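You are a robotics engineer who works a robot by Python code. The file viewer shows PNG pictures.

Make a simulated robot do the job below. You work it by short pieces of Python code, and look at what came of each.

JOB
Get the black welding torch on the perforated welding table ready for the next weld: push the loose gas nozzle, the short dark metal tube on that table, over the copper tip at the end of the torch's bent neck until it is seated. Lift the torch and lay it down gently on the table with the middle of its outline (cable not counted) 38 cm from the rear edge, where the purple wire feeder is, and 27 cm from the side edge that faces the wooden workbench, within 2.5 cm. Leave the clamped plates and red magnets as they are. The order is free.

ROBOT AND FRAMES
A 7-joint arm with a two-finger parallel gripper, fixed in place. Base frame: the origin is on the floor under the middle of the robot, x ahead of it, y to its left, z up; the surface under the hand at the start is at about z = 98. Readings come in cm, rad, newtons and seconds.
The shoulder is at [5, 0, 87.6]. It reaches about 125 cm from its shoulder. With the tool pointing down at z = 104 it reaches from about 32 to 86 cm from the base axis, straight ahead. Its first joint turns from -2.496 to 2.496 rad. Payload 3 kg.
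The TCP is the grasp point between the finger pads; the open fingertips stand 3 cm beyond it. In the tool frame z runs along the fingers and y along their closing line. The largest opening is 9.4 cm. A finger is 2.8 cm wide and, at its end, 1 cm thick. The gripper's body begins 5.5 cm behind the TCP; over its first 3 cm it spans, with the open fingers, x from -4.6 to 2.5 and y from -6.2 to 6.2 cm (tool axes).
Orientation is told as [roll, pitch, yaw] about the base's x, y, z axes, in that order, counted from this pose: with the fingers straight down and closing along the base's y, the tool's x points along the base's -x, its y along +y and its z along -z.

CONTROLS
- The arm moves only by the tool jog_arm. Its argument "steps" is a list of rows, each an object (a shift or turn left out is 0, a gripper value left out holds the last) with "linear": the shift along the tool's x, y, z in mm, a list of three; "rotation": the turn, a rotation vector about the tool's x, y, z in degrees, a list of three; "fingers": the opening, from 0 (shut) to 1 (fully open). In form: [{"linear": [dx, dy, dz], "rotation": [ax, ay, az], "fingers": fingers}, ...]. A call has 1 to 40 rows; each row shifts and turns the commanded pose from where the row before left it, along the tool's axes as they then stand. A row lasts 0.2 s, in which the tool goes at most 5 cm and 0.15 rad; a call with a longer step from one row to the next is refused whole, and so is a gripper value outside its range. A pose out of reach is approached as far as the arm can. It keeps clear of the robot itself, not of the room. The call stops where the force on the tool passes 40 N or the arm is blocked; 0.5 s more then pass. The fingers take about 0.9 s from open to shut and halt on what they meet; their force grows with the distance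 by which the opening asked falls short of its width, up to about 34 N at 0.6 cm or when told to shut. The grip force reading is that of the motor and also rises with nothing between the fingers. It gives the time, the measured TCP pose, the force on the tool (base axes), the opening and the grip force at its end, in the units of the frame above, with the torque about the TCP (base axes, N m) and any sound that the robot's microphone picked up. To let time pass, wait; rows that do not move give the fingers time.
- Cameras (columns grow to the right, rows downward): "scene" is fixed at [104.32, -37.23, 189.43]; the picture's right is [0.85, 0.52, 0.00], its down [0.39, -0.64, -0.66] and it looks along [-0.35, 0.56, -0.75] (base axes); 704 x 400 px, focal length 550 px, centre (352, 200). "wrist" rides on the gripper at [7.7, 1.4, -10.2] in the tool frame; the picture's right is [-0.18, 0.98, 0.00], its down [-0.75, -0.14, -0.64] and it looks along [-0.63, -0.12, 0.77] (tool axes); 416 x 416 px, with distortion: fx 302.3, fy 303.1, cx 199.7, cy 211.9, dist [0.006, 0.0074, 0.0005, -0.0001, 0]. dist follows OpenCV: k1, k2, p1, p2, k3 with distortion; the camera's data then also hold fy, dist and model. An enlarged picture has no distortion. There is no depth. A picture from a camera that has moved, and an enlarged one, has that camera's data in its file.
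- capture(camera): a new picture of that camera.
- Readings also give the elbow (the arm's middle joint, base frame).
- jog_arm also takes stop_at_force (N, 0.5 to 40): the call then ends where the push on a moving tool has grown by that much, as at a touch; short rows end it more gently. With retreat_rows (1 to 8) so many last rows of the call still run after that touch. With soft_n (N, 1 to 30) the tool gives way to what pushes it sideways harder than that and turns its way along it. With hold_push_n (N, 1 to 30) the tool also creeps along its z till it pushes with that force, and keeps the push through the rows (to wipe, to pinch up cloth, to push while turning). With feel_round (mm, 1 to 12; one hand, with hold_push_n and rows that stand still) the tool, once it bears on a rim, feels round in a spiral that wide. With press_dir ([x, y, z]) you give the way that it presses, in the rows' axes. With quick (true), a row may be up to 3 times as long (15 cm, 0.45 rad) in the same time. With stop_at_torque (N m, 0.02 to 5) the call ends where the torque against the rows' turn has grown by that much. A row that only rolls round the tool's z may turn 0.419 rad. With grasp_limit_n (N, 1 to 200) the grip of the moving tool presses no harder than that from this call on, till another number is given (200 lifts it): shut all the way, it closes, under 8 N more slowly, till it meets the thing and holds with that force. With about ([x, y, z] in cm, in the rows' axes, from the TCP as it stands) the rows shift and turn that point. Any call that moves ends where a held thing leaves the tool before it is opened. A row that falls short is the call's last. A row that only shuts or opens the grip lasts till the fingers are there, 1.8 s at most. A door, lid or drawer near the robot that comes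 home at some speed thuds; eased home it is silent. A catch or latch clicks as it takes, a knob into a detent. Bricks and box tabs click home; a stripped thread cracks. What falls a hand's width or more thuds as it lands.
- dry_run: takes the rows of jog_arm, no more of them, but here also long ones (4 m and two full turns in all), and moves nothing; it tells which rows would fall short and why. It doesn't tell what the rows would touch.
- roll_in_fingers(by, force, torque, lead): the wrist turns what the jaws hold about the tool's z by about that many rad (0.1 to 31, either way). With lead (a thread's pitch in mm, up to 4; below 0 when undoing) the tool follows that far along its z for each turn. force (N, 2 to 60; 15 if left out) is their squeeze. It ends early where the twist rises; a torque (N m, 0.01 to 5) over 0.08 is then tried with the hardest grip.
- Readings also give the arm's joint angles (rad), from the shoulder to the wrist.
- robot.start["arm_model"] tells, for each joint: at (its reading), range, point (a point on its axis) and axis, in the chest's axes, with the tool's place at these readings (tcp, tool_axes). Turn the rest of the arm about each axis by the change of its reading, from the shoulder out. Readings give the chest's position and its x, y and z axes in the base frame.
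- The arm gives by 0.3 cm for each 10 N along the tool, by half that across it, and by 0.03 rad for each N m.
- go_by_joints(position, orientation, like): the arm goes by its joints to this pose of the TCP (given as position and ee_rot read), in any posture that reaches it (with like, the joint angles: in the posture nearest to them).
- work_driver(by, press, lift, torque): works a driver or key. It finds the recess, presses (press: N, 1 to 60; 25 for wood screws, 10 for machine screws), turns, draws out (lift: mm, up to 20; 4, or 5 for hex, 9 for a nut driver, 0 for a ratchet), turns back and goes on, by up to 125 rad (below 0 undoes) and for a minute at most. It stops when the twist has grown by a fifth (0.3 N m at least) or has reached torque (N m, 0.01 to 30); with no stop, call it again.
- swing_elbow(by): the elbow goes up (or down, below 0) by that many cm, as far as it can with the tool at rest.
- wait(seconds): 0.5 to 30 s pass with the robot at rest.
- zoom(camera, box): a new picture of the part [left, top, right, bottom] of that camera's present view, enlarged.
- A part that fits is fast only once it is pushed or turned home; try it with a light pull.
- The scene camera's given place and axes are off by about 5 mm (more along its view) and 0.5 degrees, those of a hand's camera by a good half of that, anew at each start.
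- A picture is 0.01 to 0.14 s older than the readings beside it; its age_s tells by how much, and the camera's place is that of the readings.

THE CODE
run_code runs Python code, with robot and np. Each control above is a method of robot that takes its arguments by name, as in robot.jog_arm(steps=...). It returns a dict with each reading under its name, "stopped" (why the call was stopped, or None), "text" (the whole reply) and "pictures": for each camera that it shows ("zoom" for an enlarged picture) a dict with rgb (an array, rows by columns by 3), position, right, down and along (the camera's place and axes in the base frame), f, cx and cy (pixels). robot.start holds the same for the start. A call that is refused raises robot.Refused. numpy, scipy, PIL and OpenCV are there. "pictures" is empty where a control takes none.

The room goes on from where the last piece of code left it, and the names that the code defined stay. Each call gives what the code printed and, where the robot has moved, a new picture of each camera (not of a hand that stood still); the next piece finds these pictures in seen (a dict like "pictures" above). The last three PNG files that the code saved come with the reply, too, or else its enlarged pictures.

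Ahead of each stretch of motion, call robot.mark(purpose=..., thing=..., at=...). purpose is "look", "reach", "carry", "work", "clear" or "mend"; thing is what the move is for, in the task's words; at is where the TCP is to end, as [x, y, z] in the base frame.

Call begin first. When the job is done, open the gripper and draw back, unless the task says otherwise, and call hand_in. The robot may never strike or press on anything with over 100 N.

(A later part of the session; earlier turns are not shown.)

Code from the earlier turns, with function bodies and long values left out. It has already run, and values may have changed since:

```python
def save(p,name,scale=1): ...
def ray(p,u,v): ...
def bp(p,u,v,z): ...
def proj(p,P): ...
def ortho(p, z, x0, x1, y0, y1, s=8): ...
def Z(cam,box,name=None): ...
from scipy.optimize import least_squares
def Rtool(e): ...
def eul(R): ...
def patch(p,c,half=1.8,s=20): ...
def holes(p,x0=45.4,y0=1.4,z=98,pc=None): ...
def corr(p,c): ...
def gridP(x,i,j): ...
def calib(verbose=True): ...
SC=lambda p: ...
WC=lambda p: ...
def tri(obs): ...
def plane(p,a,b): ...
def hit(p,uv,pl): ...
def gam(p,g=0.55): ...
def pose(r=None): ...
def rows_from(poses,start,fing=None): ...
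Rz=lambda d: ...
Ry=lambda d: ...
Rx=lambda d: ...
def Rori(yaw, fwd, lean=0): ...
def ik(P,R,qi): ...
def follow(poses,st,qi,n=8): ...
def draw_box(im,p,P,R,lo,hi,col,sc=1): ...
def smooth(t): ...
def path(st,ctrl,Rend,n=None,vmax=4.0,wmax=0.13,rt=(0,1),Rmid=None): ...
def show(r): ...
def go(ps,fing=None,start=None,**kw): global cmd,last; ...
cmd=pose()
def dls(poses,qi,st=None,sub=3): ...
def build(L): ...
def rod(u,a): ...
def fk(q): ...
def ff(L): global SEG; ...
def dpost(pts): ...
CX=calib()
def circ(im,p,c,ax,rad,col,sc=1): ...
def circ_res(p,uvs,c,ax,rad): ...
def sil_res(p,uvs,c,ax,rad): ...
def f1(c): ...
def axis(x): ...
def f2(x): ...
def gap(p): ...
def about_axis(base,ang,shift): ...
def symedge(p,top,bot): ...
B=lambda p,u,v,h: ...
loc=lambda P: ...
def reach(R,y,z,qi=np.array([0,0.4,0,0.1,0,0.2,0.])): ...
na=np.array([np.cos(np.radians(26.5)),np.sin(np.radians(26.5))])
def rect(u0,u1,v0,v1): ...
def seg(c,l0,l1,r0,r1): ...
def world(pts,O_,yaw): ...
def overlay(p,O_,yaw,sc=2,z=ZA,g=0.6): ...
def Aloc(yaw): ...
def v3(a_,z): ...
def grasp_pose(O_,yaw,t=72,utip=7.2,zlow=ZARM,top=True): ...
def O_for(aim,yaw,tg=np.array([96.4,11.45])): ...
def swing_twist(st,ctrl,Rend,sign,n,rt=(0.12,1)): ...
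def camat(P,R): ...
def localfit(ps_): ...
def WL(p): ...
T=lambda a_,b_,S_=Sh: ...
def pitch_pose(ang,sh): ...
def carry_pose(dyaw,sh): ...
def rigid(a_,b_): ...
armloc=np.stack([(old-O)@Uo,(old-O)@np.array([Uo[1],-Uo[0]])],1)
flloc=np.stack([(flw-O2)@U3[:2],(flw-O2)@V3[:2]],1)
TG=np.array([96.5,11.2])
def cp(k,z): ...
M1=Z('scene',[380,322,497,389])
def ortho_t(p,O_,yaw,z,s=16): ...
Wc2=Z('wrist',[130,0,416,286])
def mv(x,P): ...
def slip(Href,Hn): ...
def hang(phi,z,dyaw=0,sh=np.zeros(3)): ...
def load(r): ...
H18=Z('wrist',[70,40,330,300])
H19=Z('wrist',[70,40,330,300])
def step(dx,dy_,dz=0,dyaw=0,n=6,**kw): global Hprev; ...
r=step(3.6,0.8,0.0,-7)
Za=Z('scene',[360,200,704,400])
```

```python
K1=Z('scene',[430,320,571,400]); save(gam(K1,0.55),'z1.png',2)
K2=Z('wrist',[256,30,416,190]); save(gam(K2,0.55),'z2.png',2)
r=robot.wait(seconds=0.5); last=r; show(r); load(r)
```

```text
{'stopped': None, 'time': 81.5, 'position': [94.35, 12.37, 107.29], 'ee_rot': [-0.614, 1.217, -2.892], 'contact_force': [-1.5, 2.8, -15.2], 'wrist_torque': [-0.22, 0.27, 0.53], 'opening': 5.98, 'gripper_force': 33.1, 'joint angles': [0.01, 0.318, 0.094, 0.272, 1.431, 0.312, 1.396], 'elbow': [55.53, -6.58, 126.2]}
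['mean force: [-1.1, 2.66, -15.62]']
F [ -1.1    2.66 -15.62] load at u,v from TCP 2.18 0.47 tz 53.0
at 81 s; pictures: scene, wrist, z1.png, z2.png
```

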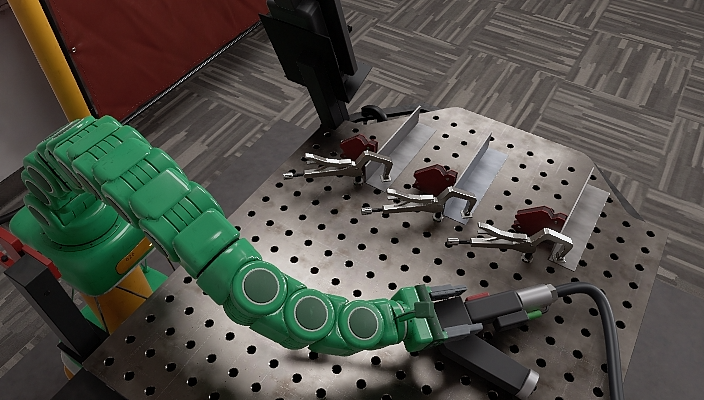

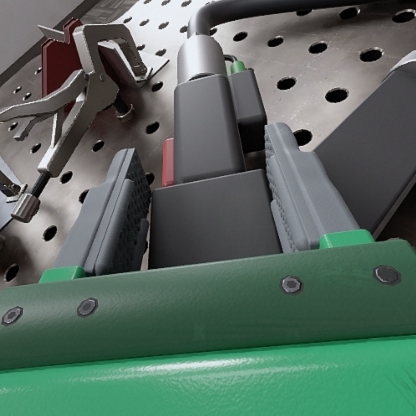

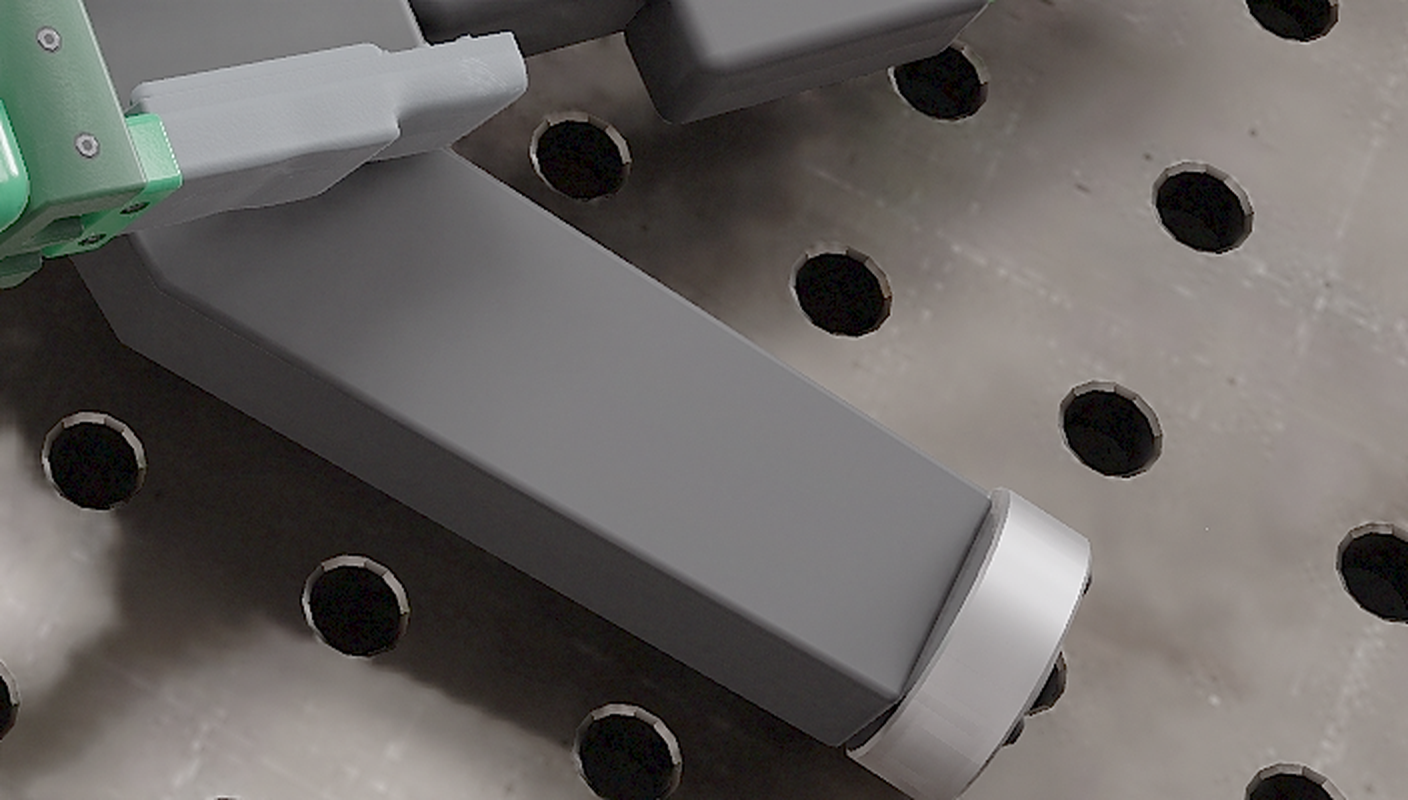

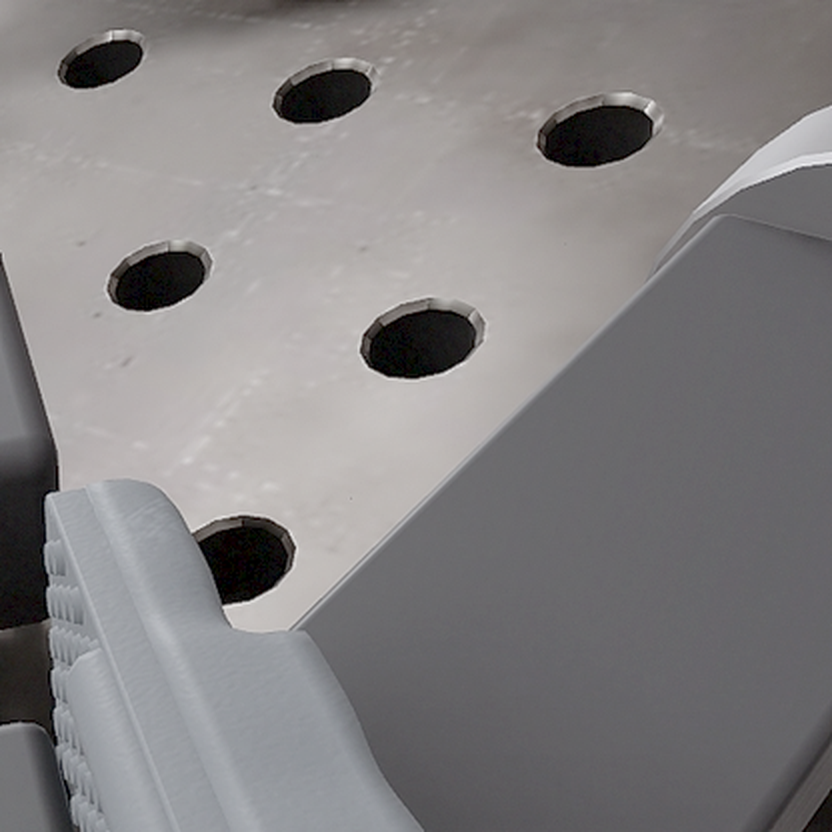

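```python
def holes_near(p,pc,c,rad=14):
    return [h for h in holes(p,CX[0],CX[1],CX[2],pc=pc)]
qk=WC(K2)
hp=[(599,130),(423,338),(326,91),(160,276),(101,60)]
for uv in hp:
    X=bp(qk,uv[0]/2,uv[1]/2,98.25); ij=np.round((X[:2]-CX[:2])/CX[4]); print(X,X[:2]-gridP(CX,[ij[0]],[ij[1]])[0][:2])
Gs=[gridP(CX,*[[a_] for a_ in np.round((bp(qk,u/2,v/2,98.25)[:2]-CX[:2])/CX[4])])[0]+[0,0,0.06] for u,v in hp]
def rs(t):
    q=dict(qk);q['position']=qk['position']+t; return np.r_[(proj(q,np.array(Gs))[0]-np.array(hp)/2).ravel(),t/0.3]
tk=least_squares(rs,np.zeros(3)).x; qk['position']=qk['position']+tk; print(tk)
print('corner now',tri([(qk,719/2,214/2),(SC(K1),992/2,499/2)]))
tk2=None
q2=WL(Wc2); print('corner flat',tri([(q2,617/2,277/2),(SC(M1),1207/2,425/2)]))
```

```text
[115.265  16.5    98.25 ] [0.141 0.283]
[110.262  16.46   98.25 ] [0.118 0.245]
[115.263  21.499  98.25 ] [0.141 0.303]
[110.245  21.469  98.25 ] [0.103 0.275]
[115.23   26.564  98.25 ] [0.11  0.388]
[ 0.04  -0.173 -0.17 ]
corner now (array([108.597,  11.429, 102.655]), [0.022, 0.022])
corner flat (array([100.864,   9.396, 102.206]), [0.002, 0.002])
at 81 s; pictures: none, as the robot has not moved
```

```python
def step(dx,dy_,dz=0,dyaw=0,droll=0,dpitch=0,n=6,hold=2,**kw):
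    global Hprev
    p0,R0_=cmd[0].copy(),cmd[1].copy(); u=R0_[:,2].copy();u[2]=0;u/=np.linalg.norm(u); v=np.array([u[1],-u[0],0]); pv=p0+R0_@np.array([-1,0,1.2])
    ps=[]
    for t in np.linspace(0,1,n+1)[1:]:
        k=smooth(t); Q=Rz(dyaw*k)@rod(u,np.radians(droll*k))@rod(v,np.radians(dpitch*k))
        ps.append((pv+Q@(p0-pv)+np.array([dx,dy_,dz])*k,Q@R0_))
    ps+=ps[-1:]*hold
    r=go(ps,[0.0]*len(ps),**kw); load(r)
    Hn=Z('wrist',[70,40,330,300]); slip(H19,Hn); Hprev=Hn
    return r
r=step(2.0,0.6,0.5,-6,droll=-2)
Za=Z('scene',[360,200,704,400]); save(gam(Za,0.7),'z3.png',2)
```

```text
{'stopped': None, 'time': 83.1, 'position': [96.24, 13.11, 107.71], 'ee_rot': [-0.527, 1.23, -2.904], 'contact_force': [-0.2, 3.3, -16.1], 'wrist_torque': [0.0, 0.38, 0.77], 'opening': 5.98, 'gripper_force': 33.6, 'joint angles': [-0.04, 0.316, 0.103, 0.271, 1.471, 0.271, 1.375], 'elbow': [55.69, -4.75, 126.64]}
['mean force: [-1.28, 3.17, -15.65]', "joints allow a turn about the tool's z of: [1.571, -4.712]"]
err [-0.034  0.277 -0.245] [0.753 0.549 2.257]
F [ -1.28   3.17 -15.65] load at u,v from TCP 1.71 1.73 tz 77.0
slip px [(2, 3, 0.82), (3, 3, 0.99), (0, 13, 0.98), (-6, 20, 0.92)]
at 83 s; pictures: scene, wrist, slip.png, z3.png
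```

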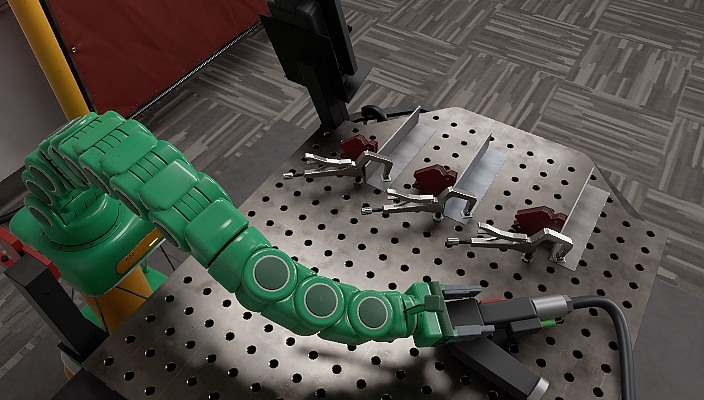

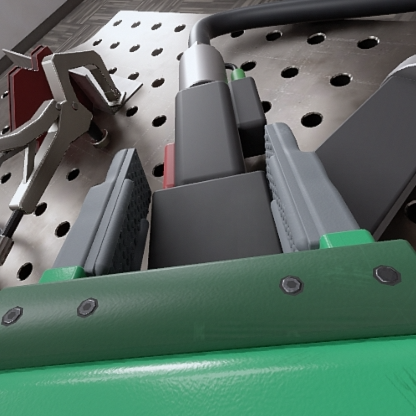

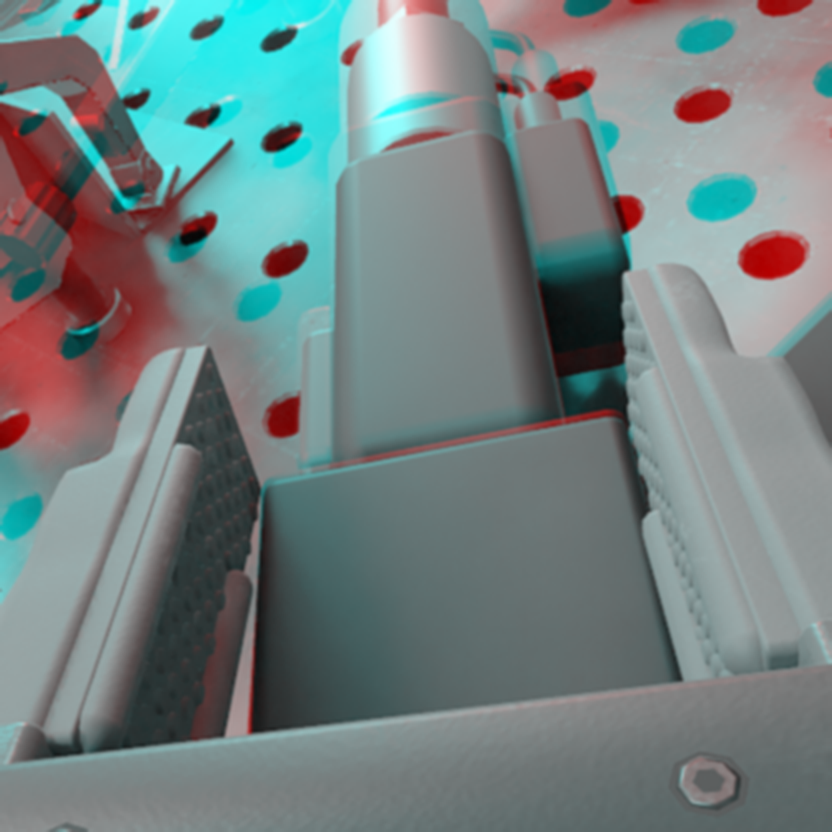

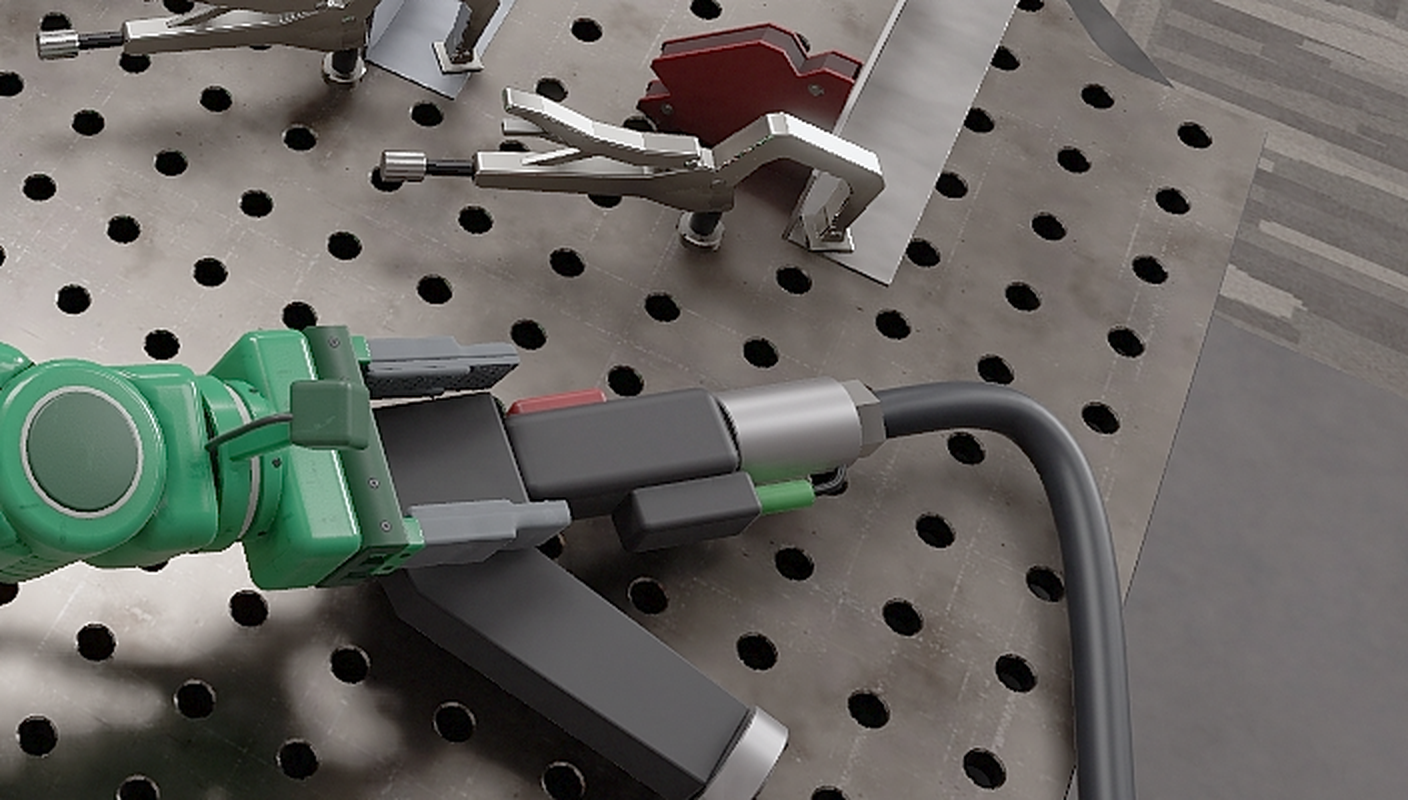

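```python
cl=np.array([-18.65,-5.53])
parts=[(rect(0,6.9,-3,3),2.65),(rect(7,17.2,-2.1,2.1),2.1),(rect(8.6,12.8,-3.1,-2.1),0.7),(rect(12,17.5,1.9,3.9),1.5),(rect(17.2,23.4,-2.2,2.2),0),(rect(23.4,24.8,-1.5,1.5),0),
 (armloc,1.55),(flloc,0),(rect(-7.4,0,-.9,.9),0),(seg(cl,0,12.6,.9,.9),0),(seg(cl,0,2.5,1.39,1.39),0),(seg(cl,-5.3,0,1.25,1.25),0),(seg(cl,-7.25,-5.3,.97,1.25),0)]
body=np.vstack([p for p,h in parts[:-2]]); noz=np.vstack([p for p,h in parts[-2:]]); wire=np.array([[-26.24,-9.36]]); tipc=np.array([cl-6.78*na])
variants=dict(nozzle=np.vstack([body,noz]),wire=np.vstack([body,noz,wire]),bare=np.vstack([body,tipc]))
def Al(pts,yaw):
    w=world(pts,np.zeros(2),yaw); c=(w.min(0)+w.max(0))/2; Uu=world([1,0],np.zeros(2),yaw); return np.array([c@Uu,c@np.array([Uu[1],-Uu[0]])])
for yw in (58.4,52,48,45,42): print(yw,[Al(v,yw) for v in variants.values()])
YAW1=48; aim=0.72*np.mean([Al(v,YAW1) for v in variants.values()],0)+0.28*np.mean([Al(v,58.4) for v in variants.values()],0)
O1=O_for(aim,YAW1,TG); Pf=v3(world([4.8,-0.15],O1,YAW1),104.75); print(aim,O1,Pf)
U1=v3(world([1,0],np.zeros(2),YAW1),0); V1=v3(world([0,1],np.zeros(2),YAW1),0)
Rf=Rori(YAW1+180,-72.8); pvt=np.array([-1,0,1.2]); pvf=Pf+Rf@pvt
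def endpose(roll,pitch,z):
    Q=rod(U1,np.radians(roll))@rod(V1,np.radians(pitch))@Rf
    pv=pvf+[0,0,z]+V1*(5.0*np.sin(np.radians(max(0,roll-2)))); return pv-Q@pvt,Q
pv_now=cmd[0]+cmd[1]@pvt; zc=pv_now[2]-pvf[2]; print(zc,endpose(9,2,zc)[0],cmd[0])
print(robot.dry_run(steps=rows_from([endpose(9,2,zc),(endpose(9,2,zc)[0]+[1,0,0],endpose(9,2,zc)[1]),endpose(1,2,-0.5)],cmd))['text'])
```

```text
58.4 [array([ 1.418, -1.766]), array([ 1.268, -2.01 ]), array([ 2.114, -1.659])]
52 [array([ 1.058, -2.851]), array([ 0.833, -3.139]), array([ 1.741, -2.851])]
48 [array([ 0.713, -3.478]), array([ 0.437, -3.784]), array([ 1.378, -3.543])]
45 [array([ 0.504, -3.809]), array([ 0.189, -4.124]), array([ 1.148, -3.921])]
42 [array([ 0.264, -4.114]), array([-0.092, -4.434]), array([ 0.883, -4.269])]
[ 1.055 -3.101] [98.099  8.341] [101.199  12.009 104.75 ]
3.2211340946358007 [101.77   11.434 107.925] [ 96.274  12.833 107.955]
every row is in reach
at 83 s; pictures: scene, wrist
```

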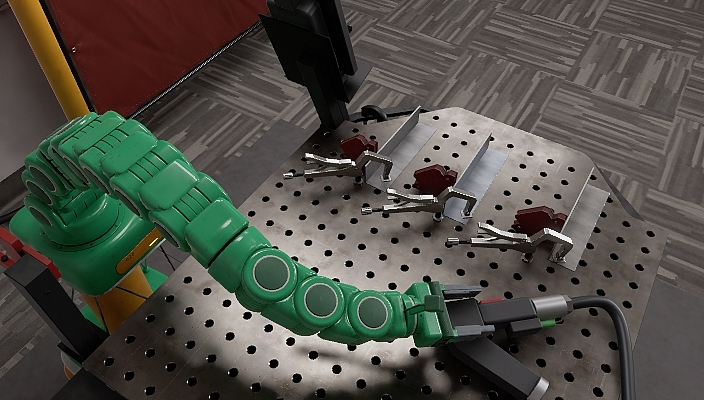

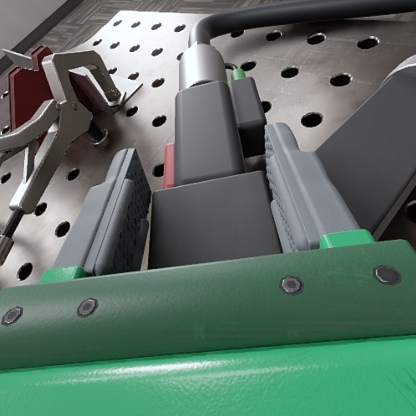

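```python
Pe,Re=endpose(9,2,zc)
robot.mark(purpose='carry',thing='welding torch',at=[float(v) for v in Pf])
ps=path(cmd,[Pe],Re,n=8,rt=(0,0.85))
r=go(ps+ps[-1:]*2,[0.0]*(len(ps)+2)); load(r)
Hn=Z('wrist',[70,40,330,300]); slip(Hprev,Hn); Hprev=Hn
Za=Z('scene',[360,200,704,400]); save(overlay(SC(Za),O1,YAW1,z=100.95,g=0.7),'z3.png')
```

```text
{'stopped': None, 'time': 85.4, 'position': [101.99, 11.76, 107.68], 'ee_rot': [-0.56, 1.251, -2.833], 'contact_force': [-1.7, 0.3, -16.7], 'wrist_torque': [-0.52, 0.75, -0.09], 'opening': 5.99, 'gripper_force': 33.0, 'joint angles': [0.052, 0.401, 0.051, 0.141, 1.344, 0.333, 1.672], 'elbow': [61.15, -6.74, 119.97]}
['mean force: [-1.43, 0.53, -16.69]', "joints allow a turn about the tool's z of: [1.222, -5.411]"]
err [ 0.22   0.326 -0.245] [0.06  0.768 0.517]
F [ -1.43   0.53 -16.69] load at u,v from TCP 5.25 1.54 tz -9.0
slip px [(0, 1, 0.99), (1, 3, 1.0), (3, 8, 0.99), (6, -5, 1.0)]
at 85 s; pictures: scene, wrist, slip.png, z3.png
```

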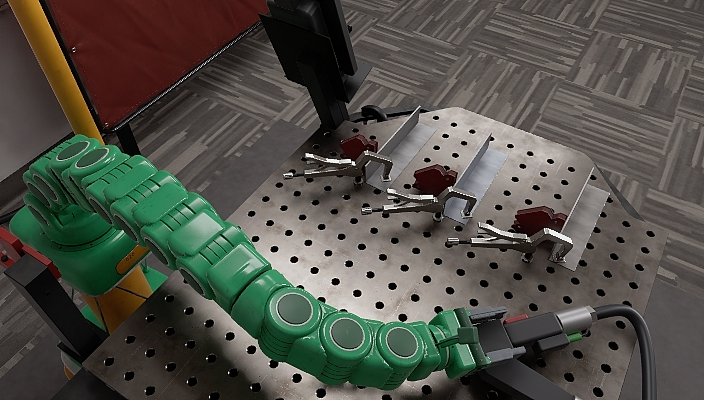

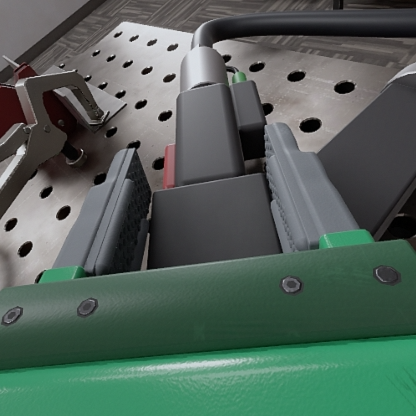

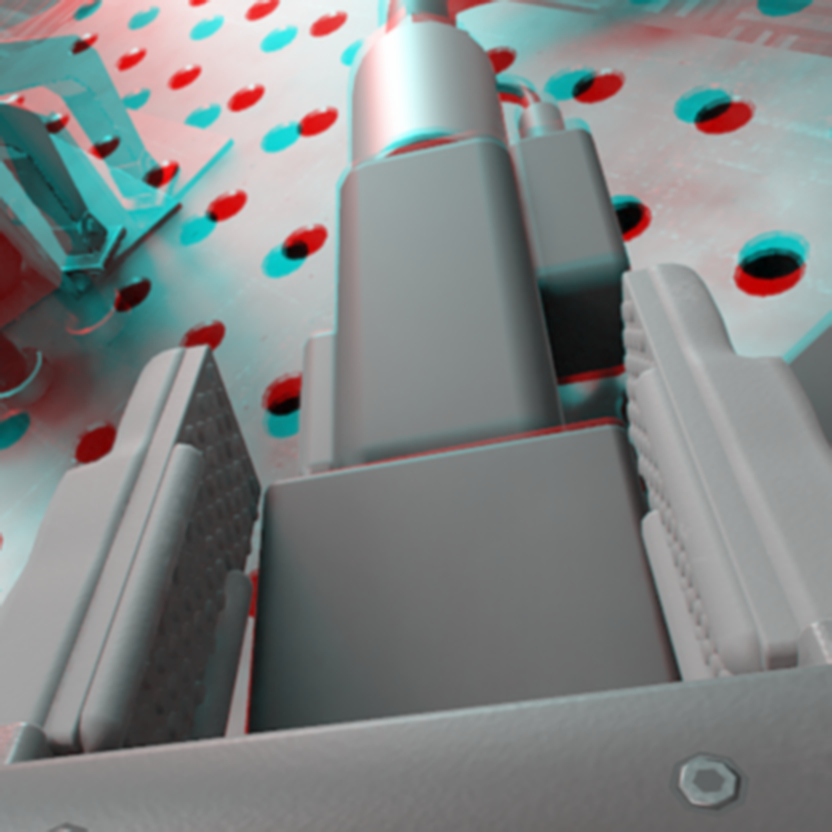

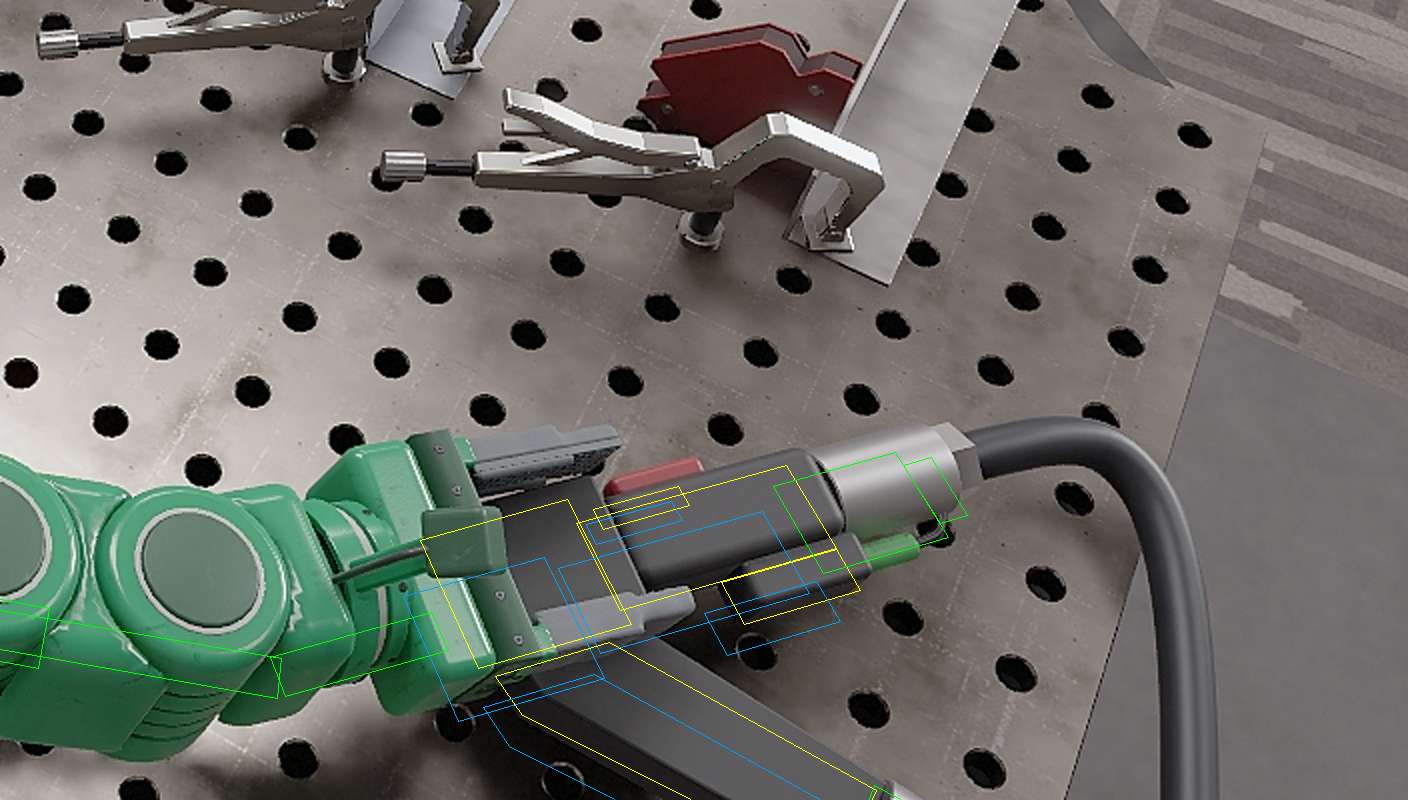

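```python
ps=[]
for t in np.linspace(0,1,11)[1:]:
    k=smooth(t); p_,Q_=endpose(9-8*k,2+3.5*k,zc+(0.7-zc)*k); ps.append((p_+np.array([-0.1,-0.15,0])*k,Q_))
for z in np.arange(0.12,1.1,0.12): ps.append((ps[9][0]-[0,0,z],ps[9][1]))
t=robot.dry_run(steps=rows_from(ps,cmd))['text']; print(t)
r=go(ps,[0.0]*len(ps),stop_at_force=14); 
Hn=Z('wrist',[70,40,330,300]); slip(Hprev,Hn); Hprev=Hn
Za=Z('scene',[360,200,704,400]); save(overlay(SC(Za),O1,YAW1,z=100.95,g=0.7),'z3.png')
```

```text
every row is in reach
{'stopped': "stopped in row 19: the force on the tool changed by as much as was asked; the commanded pose now lies on the row's line, as far along as the tool got", 'time': 89.6, 'position': [101.08, 11.92, 104.87], 'ee_rot': [-0.053, 1.374, -2.348], 'contact_force': [-3.1, -0.1, -10.9], 'wrist_torque': [-0.58, 0.29, -0.1], 'opening': 5.99, 'gripper_force': 32.9, 'joint angles': [-0.049, 0.391, 0.124, 0.19, 1.484, 0.321, 1.262], 'elbow': [60.28, -5.93, 118.91]}
["joints allow a turn about the tool's z of: [1.571, -5.061]", "stopped in row 19: the force on the tool changed by as much as was asked; the commanded pose now lies on the row's line, as far along as the tool got"]
err [0.047 0.166 0.588] [ 0.057 -0.596  0.442]
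slip px [(0, 1, 0.95), (3, 1, 0.99), (0, 0, 0.99), (1, -6, 1.0)]
at 90 s; pictures: scene, wrist, slip.png, z3.png
```

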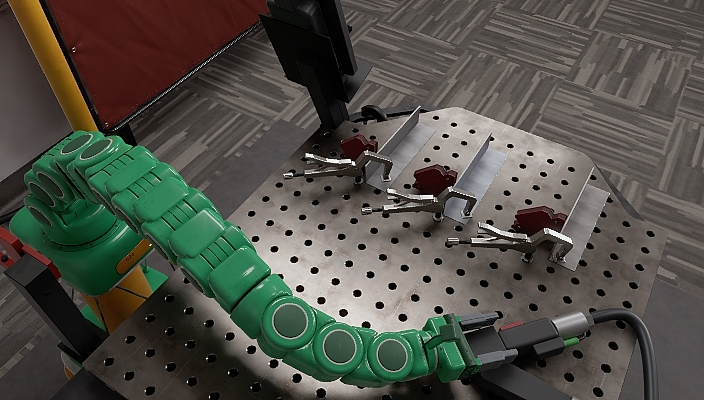

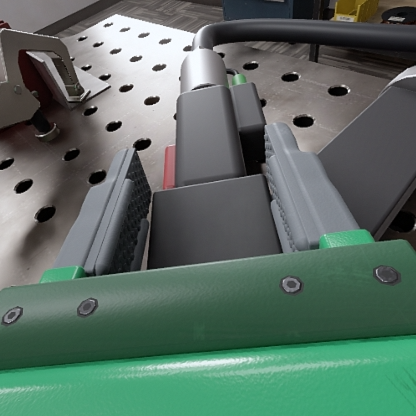

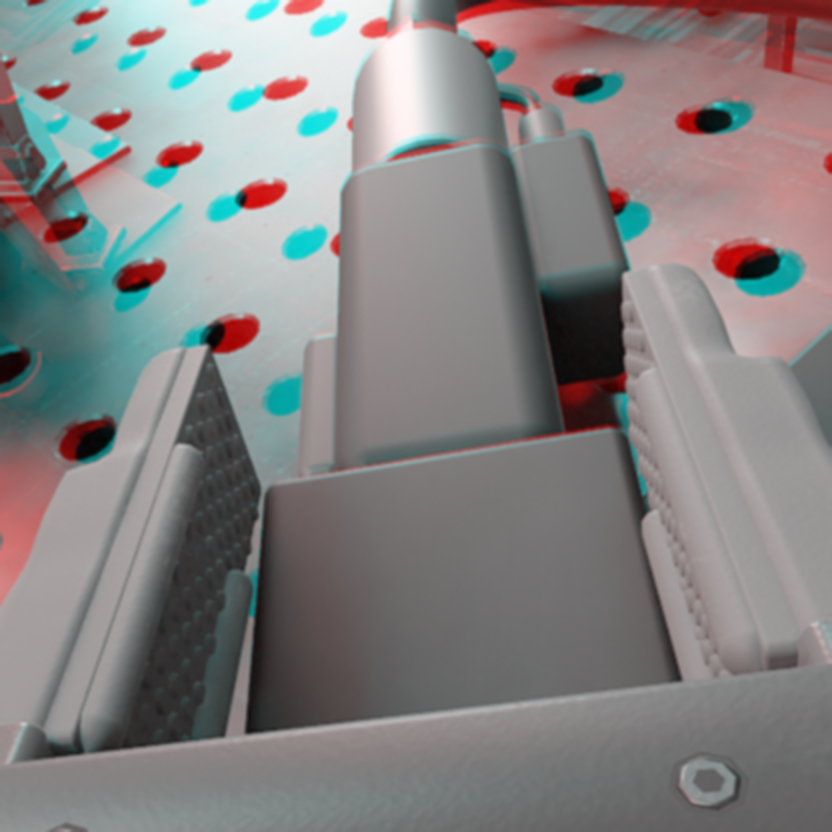

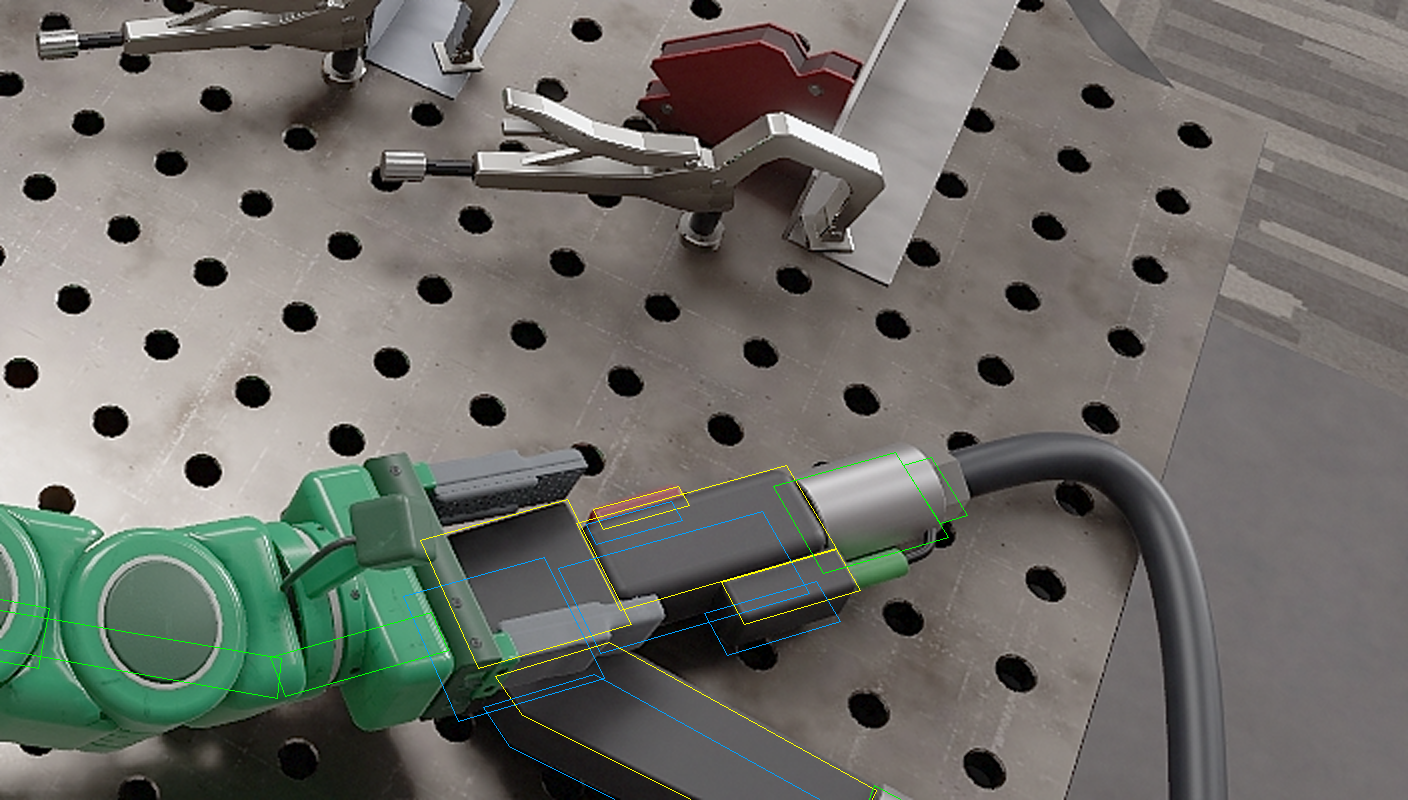

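```python
c1=cmd[0].copy()
ps=[(c1-[0,0,z],cmd[1]) for z in (0.08,0.16,0.24,0.24,0.24)]
r=go(ps,[0.0]*len(ps))
```

```text
{'stopped': None, 'time': 90.7, 'position': [101.09, 11.95, 104.87], 'ee_rot': [-0.07, 1.372, -2.364], 'contact_force': [-0.7, 1.0, -0.5], 'wrist_torque': [-0.98, 0.62, -0.18], 'opening': 5.99, 'gripper_force': 33.9, 'joint angles': [-0.049, 0.391, 0.124, 0.19, 1.484, 0.321, 1.265], 'elbow': [60.28, -5.93, 118.91]}
['mean force: [-1.25, 0.8, -2.04]', "joints allow a turn about the tool's z of: [1.745, -5.061]"]
err [0.01 0.03 0.24] [0.054 0.216 0.038]
at 91 s; pictures: scene, wrist
```

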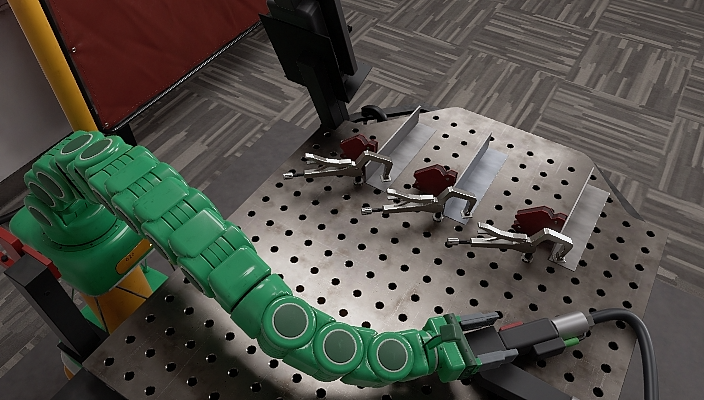

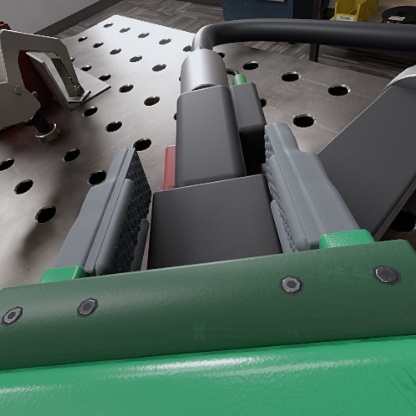

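```python
def tip_down(deg,dz,upiv=5.0,n=5):
    p0,Q0=cmd[0].copy(),cmd[1].copy(); c=v3(world([upiv,0],O1,YAW1),98.25); ps=[]
    for t in np.linspace(0,1,n+1)[1:]:
        k=smooth(t); Q=rod(V1,np.radians(-deg*k)); ps.append((c+Q@(p0-c)+[0,0,dz*k],Q@Q0))
    ps+=ps[-1:]*2
    r=go(ps,[0.0]*len(ps)); T_=np.array(r['wrist_torque']); print('pitch',T_@V1,'roll',T_@U1); return r
r=tip_down(2.5,-0.03)
Hn=Z('wrist',[70,40,330,300]); slip(Hprev,Hn); Hprev=Hn
Za=Z('scene',[460,280,670,400]); save(overlay(SC(Za),O1,YAW1,z=100.95,g=0.7),'z3.png')
```

```text
{'stopped': None, 'time': 92.2, 'position': [101.23, 12.03, 104.9], 'ee_rot': [-0.074, 1.352, -2.368], 'contact_force': [-5.0, 0.3, 0.5], 'wrist_torque': [-0.1, -0.4, -0.24], 'opening': 5.99, 'gripper_force': 33.5, 'joint angles': [-0.035, 0.391, 0.11, 0.187, 1.461, 0.318, 1.302], 'elbow': [60.03, -5.76, 119.01]}
['mean force: [-4.47, -0.42, 1.24]', "joints allow a turn about the tool's z of: [1.571, -5.236]"]
err [-0.036 -0.097  0.291] [ 1.144 -0.604  0.025]
pitch 0.19333775999580388 roll -0.36417099082684357
slip px [(1, 0, 0.99), (-1, 0, 1.0), (0, -4, 1.0), (0, -7, 1.0)]
at 92 s; pictures: scene, wrist, slip.png, z3.png
```

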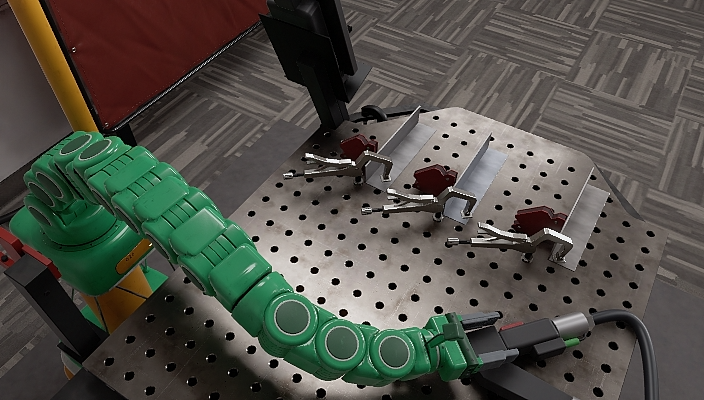

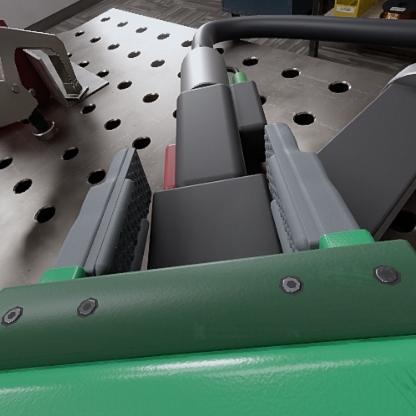

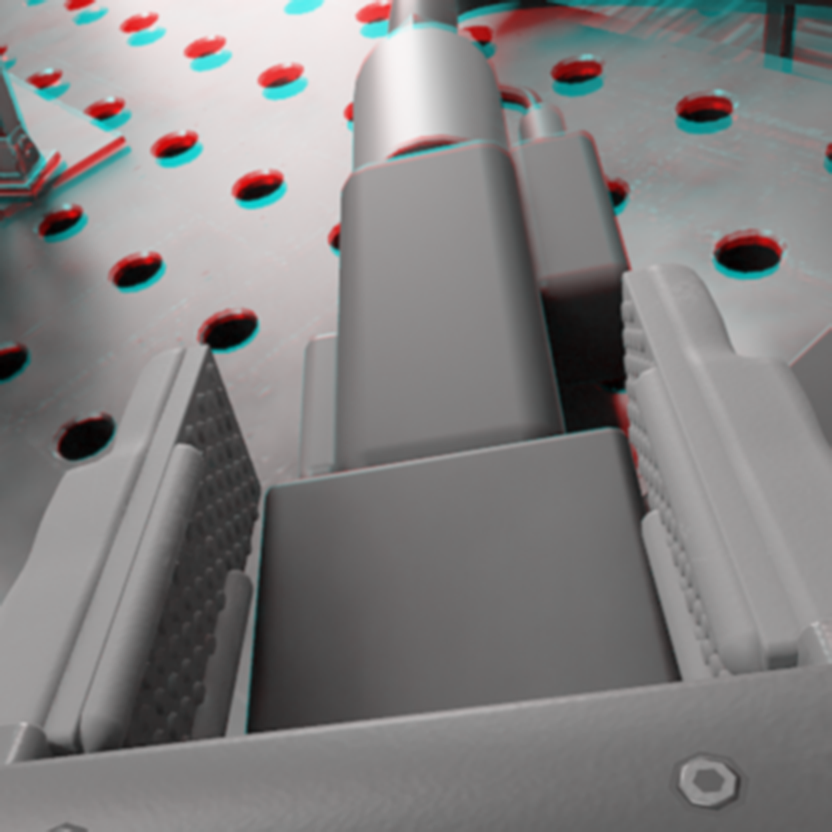

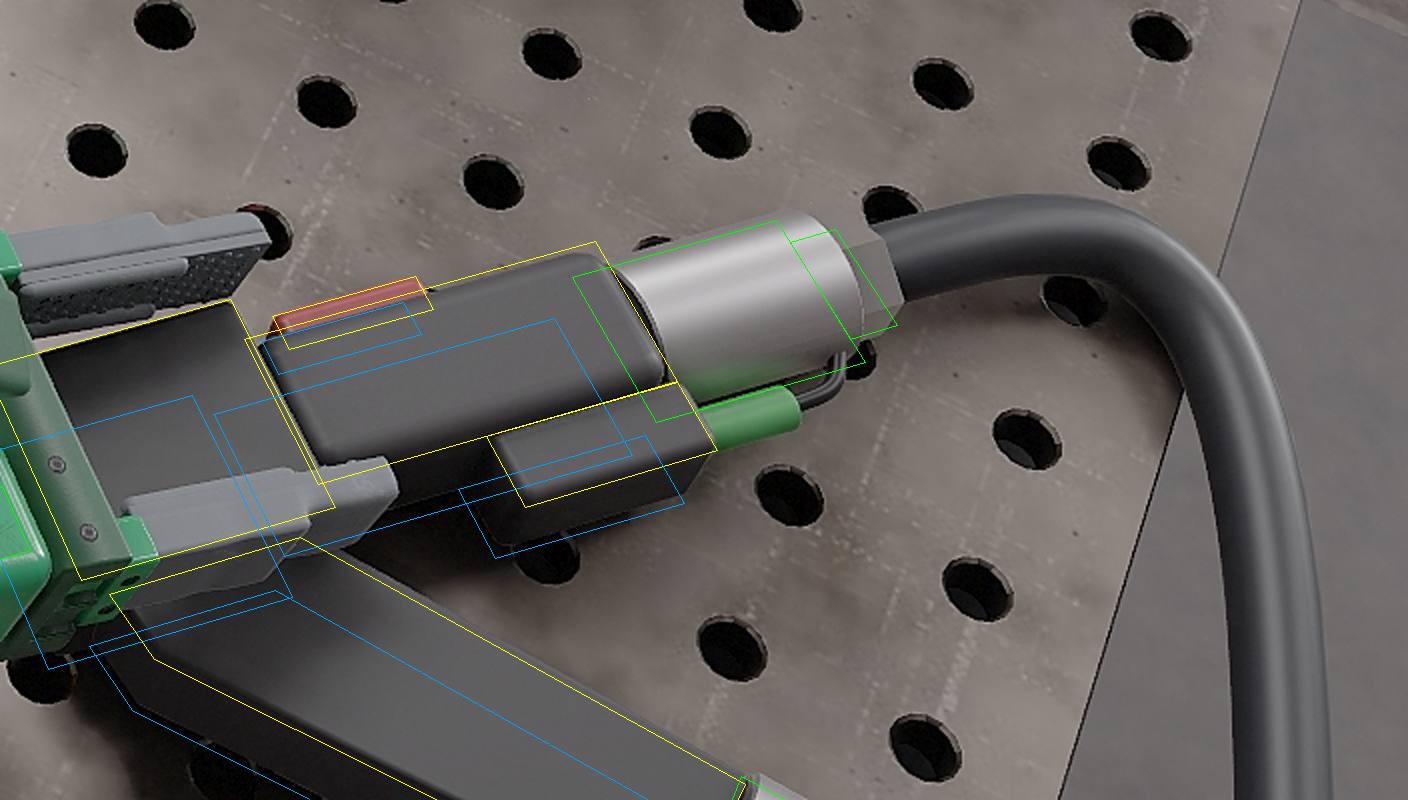

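```python
Pz=np.array([76,12,122.]); Rzq=Rori(30+180,-62)
c0=cmd[0].copy()
ps=path(cmd,[c0+[-0.5,-0.3,9],[90,11,121],Pz],Rzq,vmax=3.5,rt=(0.15,1))
t=robot.dry_run(steps=rows_from(ps,cmd))['text']; print(len(ps),t)
qs=dls(ps,last['joint angles']); print(min(dpost(fk(q)[2]) for q in qs),fk(qs[-1])[2][9])
robot.mark(purpose='clear',thing='welding torch',at=[float(v) for v in Pz])
r=go([cmd],[0.9])
if t.startswith('every'): r=go(ps,[1.0]*len(ps))
F1=Z('scene',[310,333,427,400]); save(gam(F1,0.7),'z1.png',2)
F2=Z('scene',[450,333,567,400]); save(gam(F2,0.55),'z2.png',2)
F3=Z('scene',[320,200,672,400]); save(overlay(SC(F3),O1,YAW1,z=100.95,g=0.7),'z3.png')
```

```text
15 every row is in reach
16.57254673504566 [ 34.202  -0.71  145.592]
{'stopped': None, 'time': 94.4, 'position': [101.19, 11.95, 104.75], 'ee_rot': [-0.085, 1.325, -2.378], 'contact_force': [0.1, -0.2, 0.1], 'wrist_torque': [0.0, 0.0, 0.03], 'opening': 8.48, 'gripper_force': 0.0, 'joint angles': [-0.017, 0.391, 0.098, 0.183, 1.433, 0.314, 1.34], 'elbow': [60.34, -5.97, 119.45]}
['mean force: [-0.07, -0.11, -1.64]', "joints allow a turn about the tool's z of: [1.571, -5.236]"]
err [-0.076 -0.177  0.141] [0.174 0.609 0.058]
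{'stopped': None, 'time': 97.9, 'position': [76.32, 11.9, 122.24], 'ee_rot': [-0.018, 1.072, -2.637], 'contact_force': [-0.6, 0.3, 0.2], 'wrist_torque': [0.02, -0.03, 0.01], 'opening': 9.37, 'gripper_force': 0.0, 'joint angles': [0.005, 0.084, 0.0, 0.443, 1.354, 0.159, 1.546], 'elbow': [34.03, -0.15, 145.74]}
["joints allow a turn about the tool's z of: [1.396, -6.283]"]
err [ 0.32 -0.1   0.24] [ 0.141  0.744 -0.181]
at 98 s; pictures: scene, wrist, z1.png, z2.png, z3.png
```

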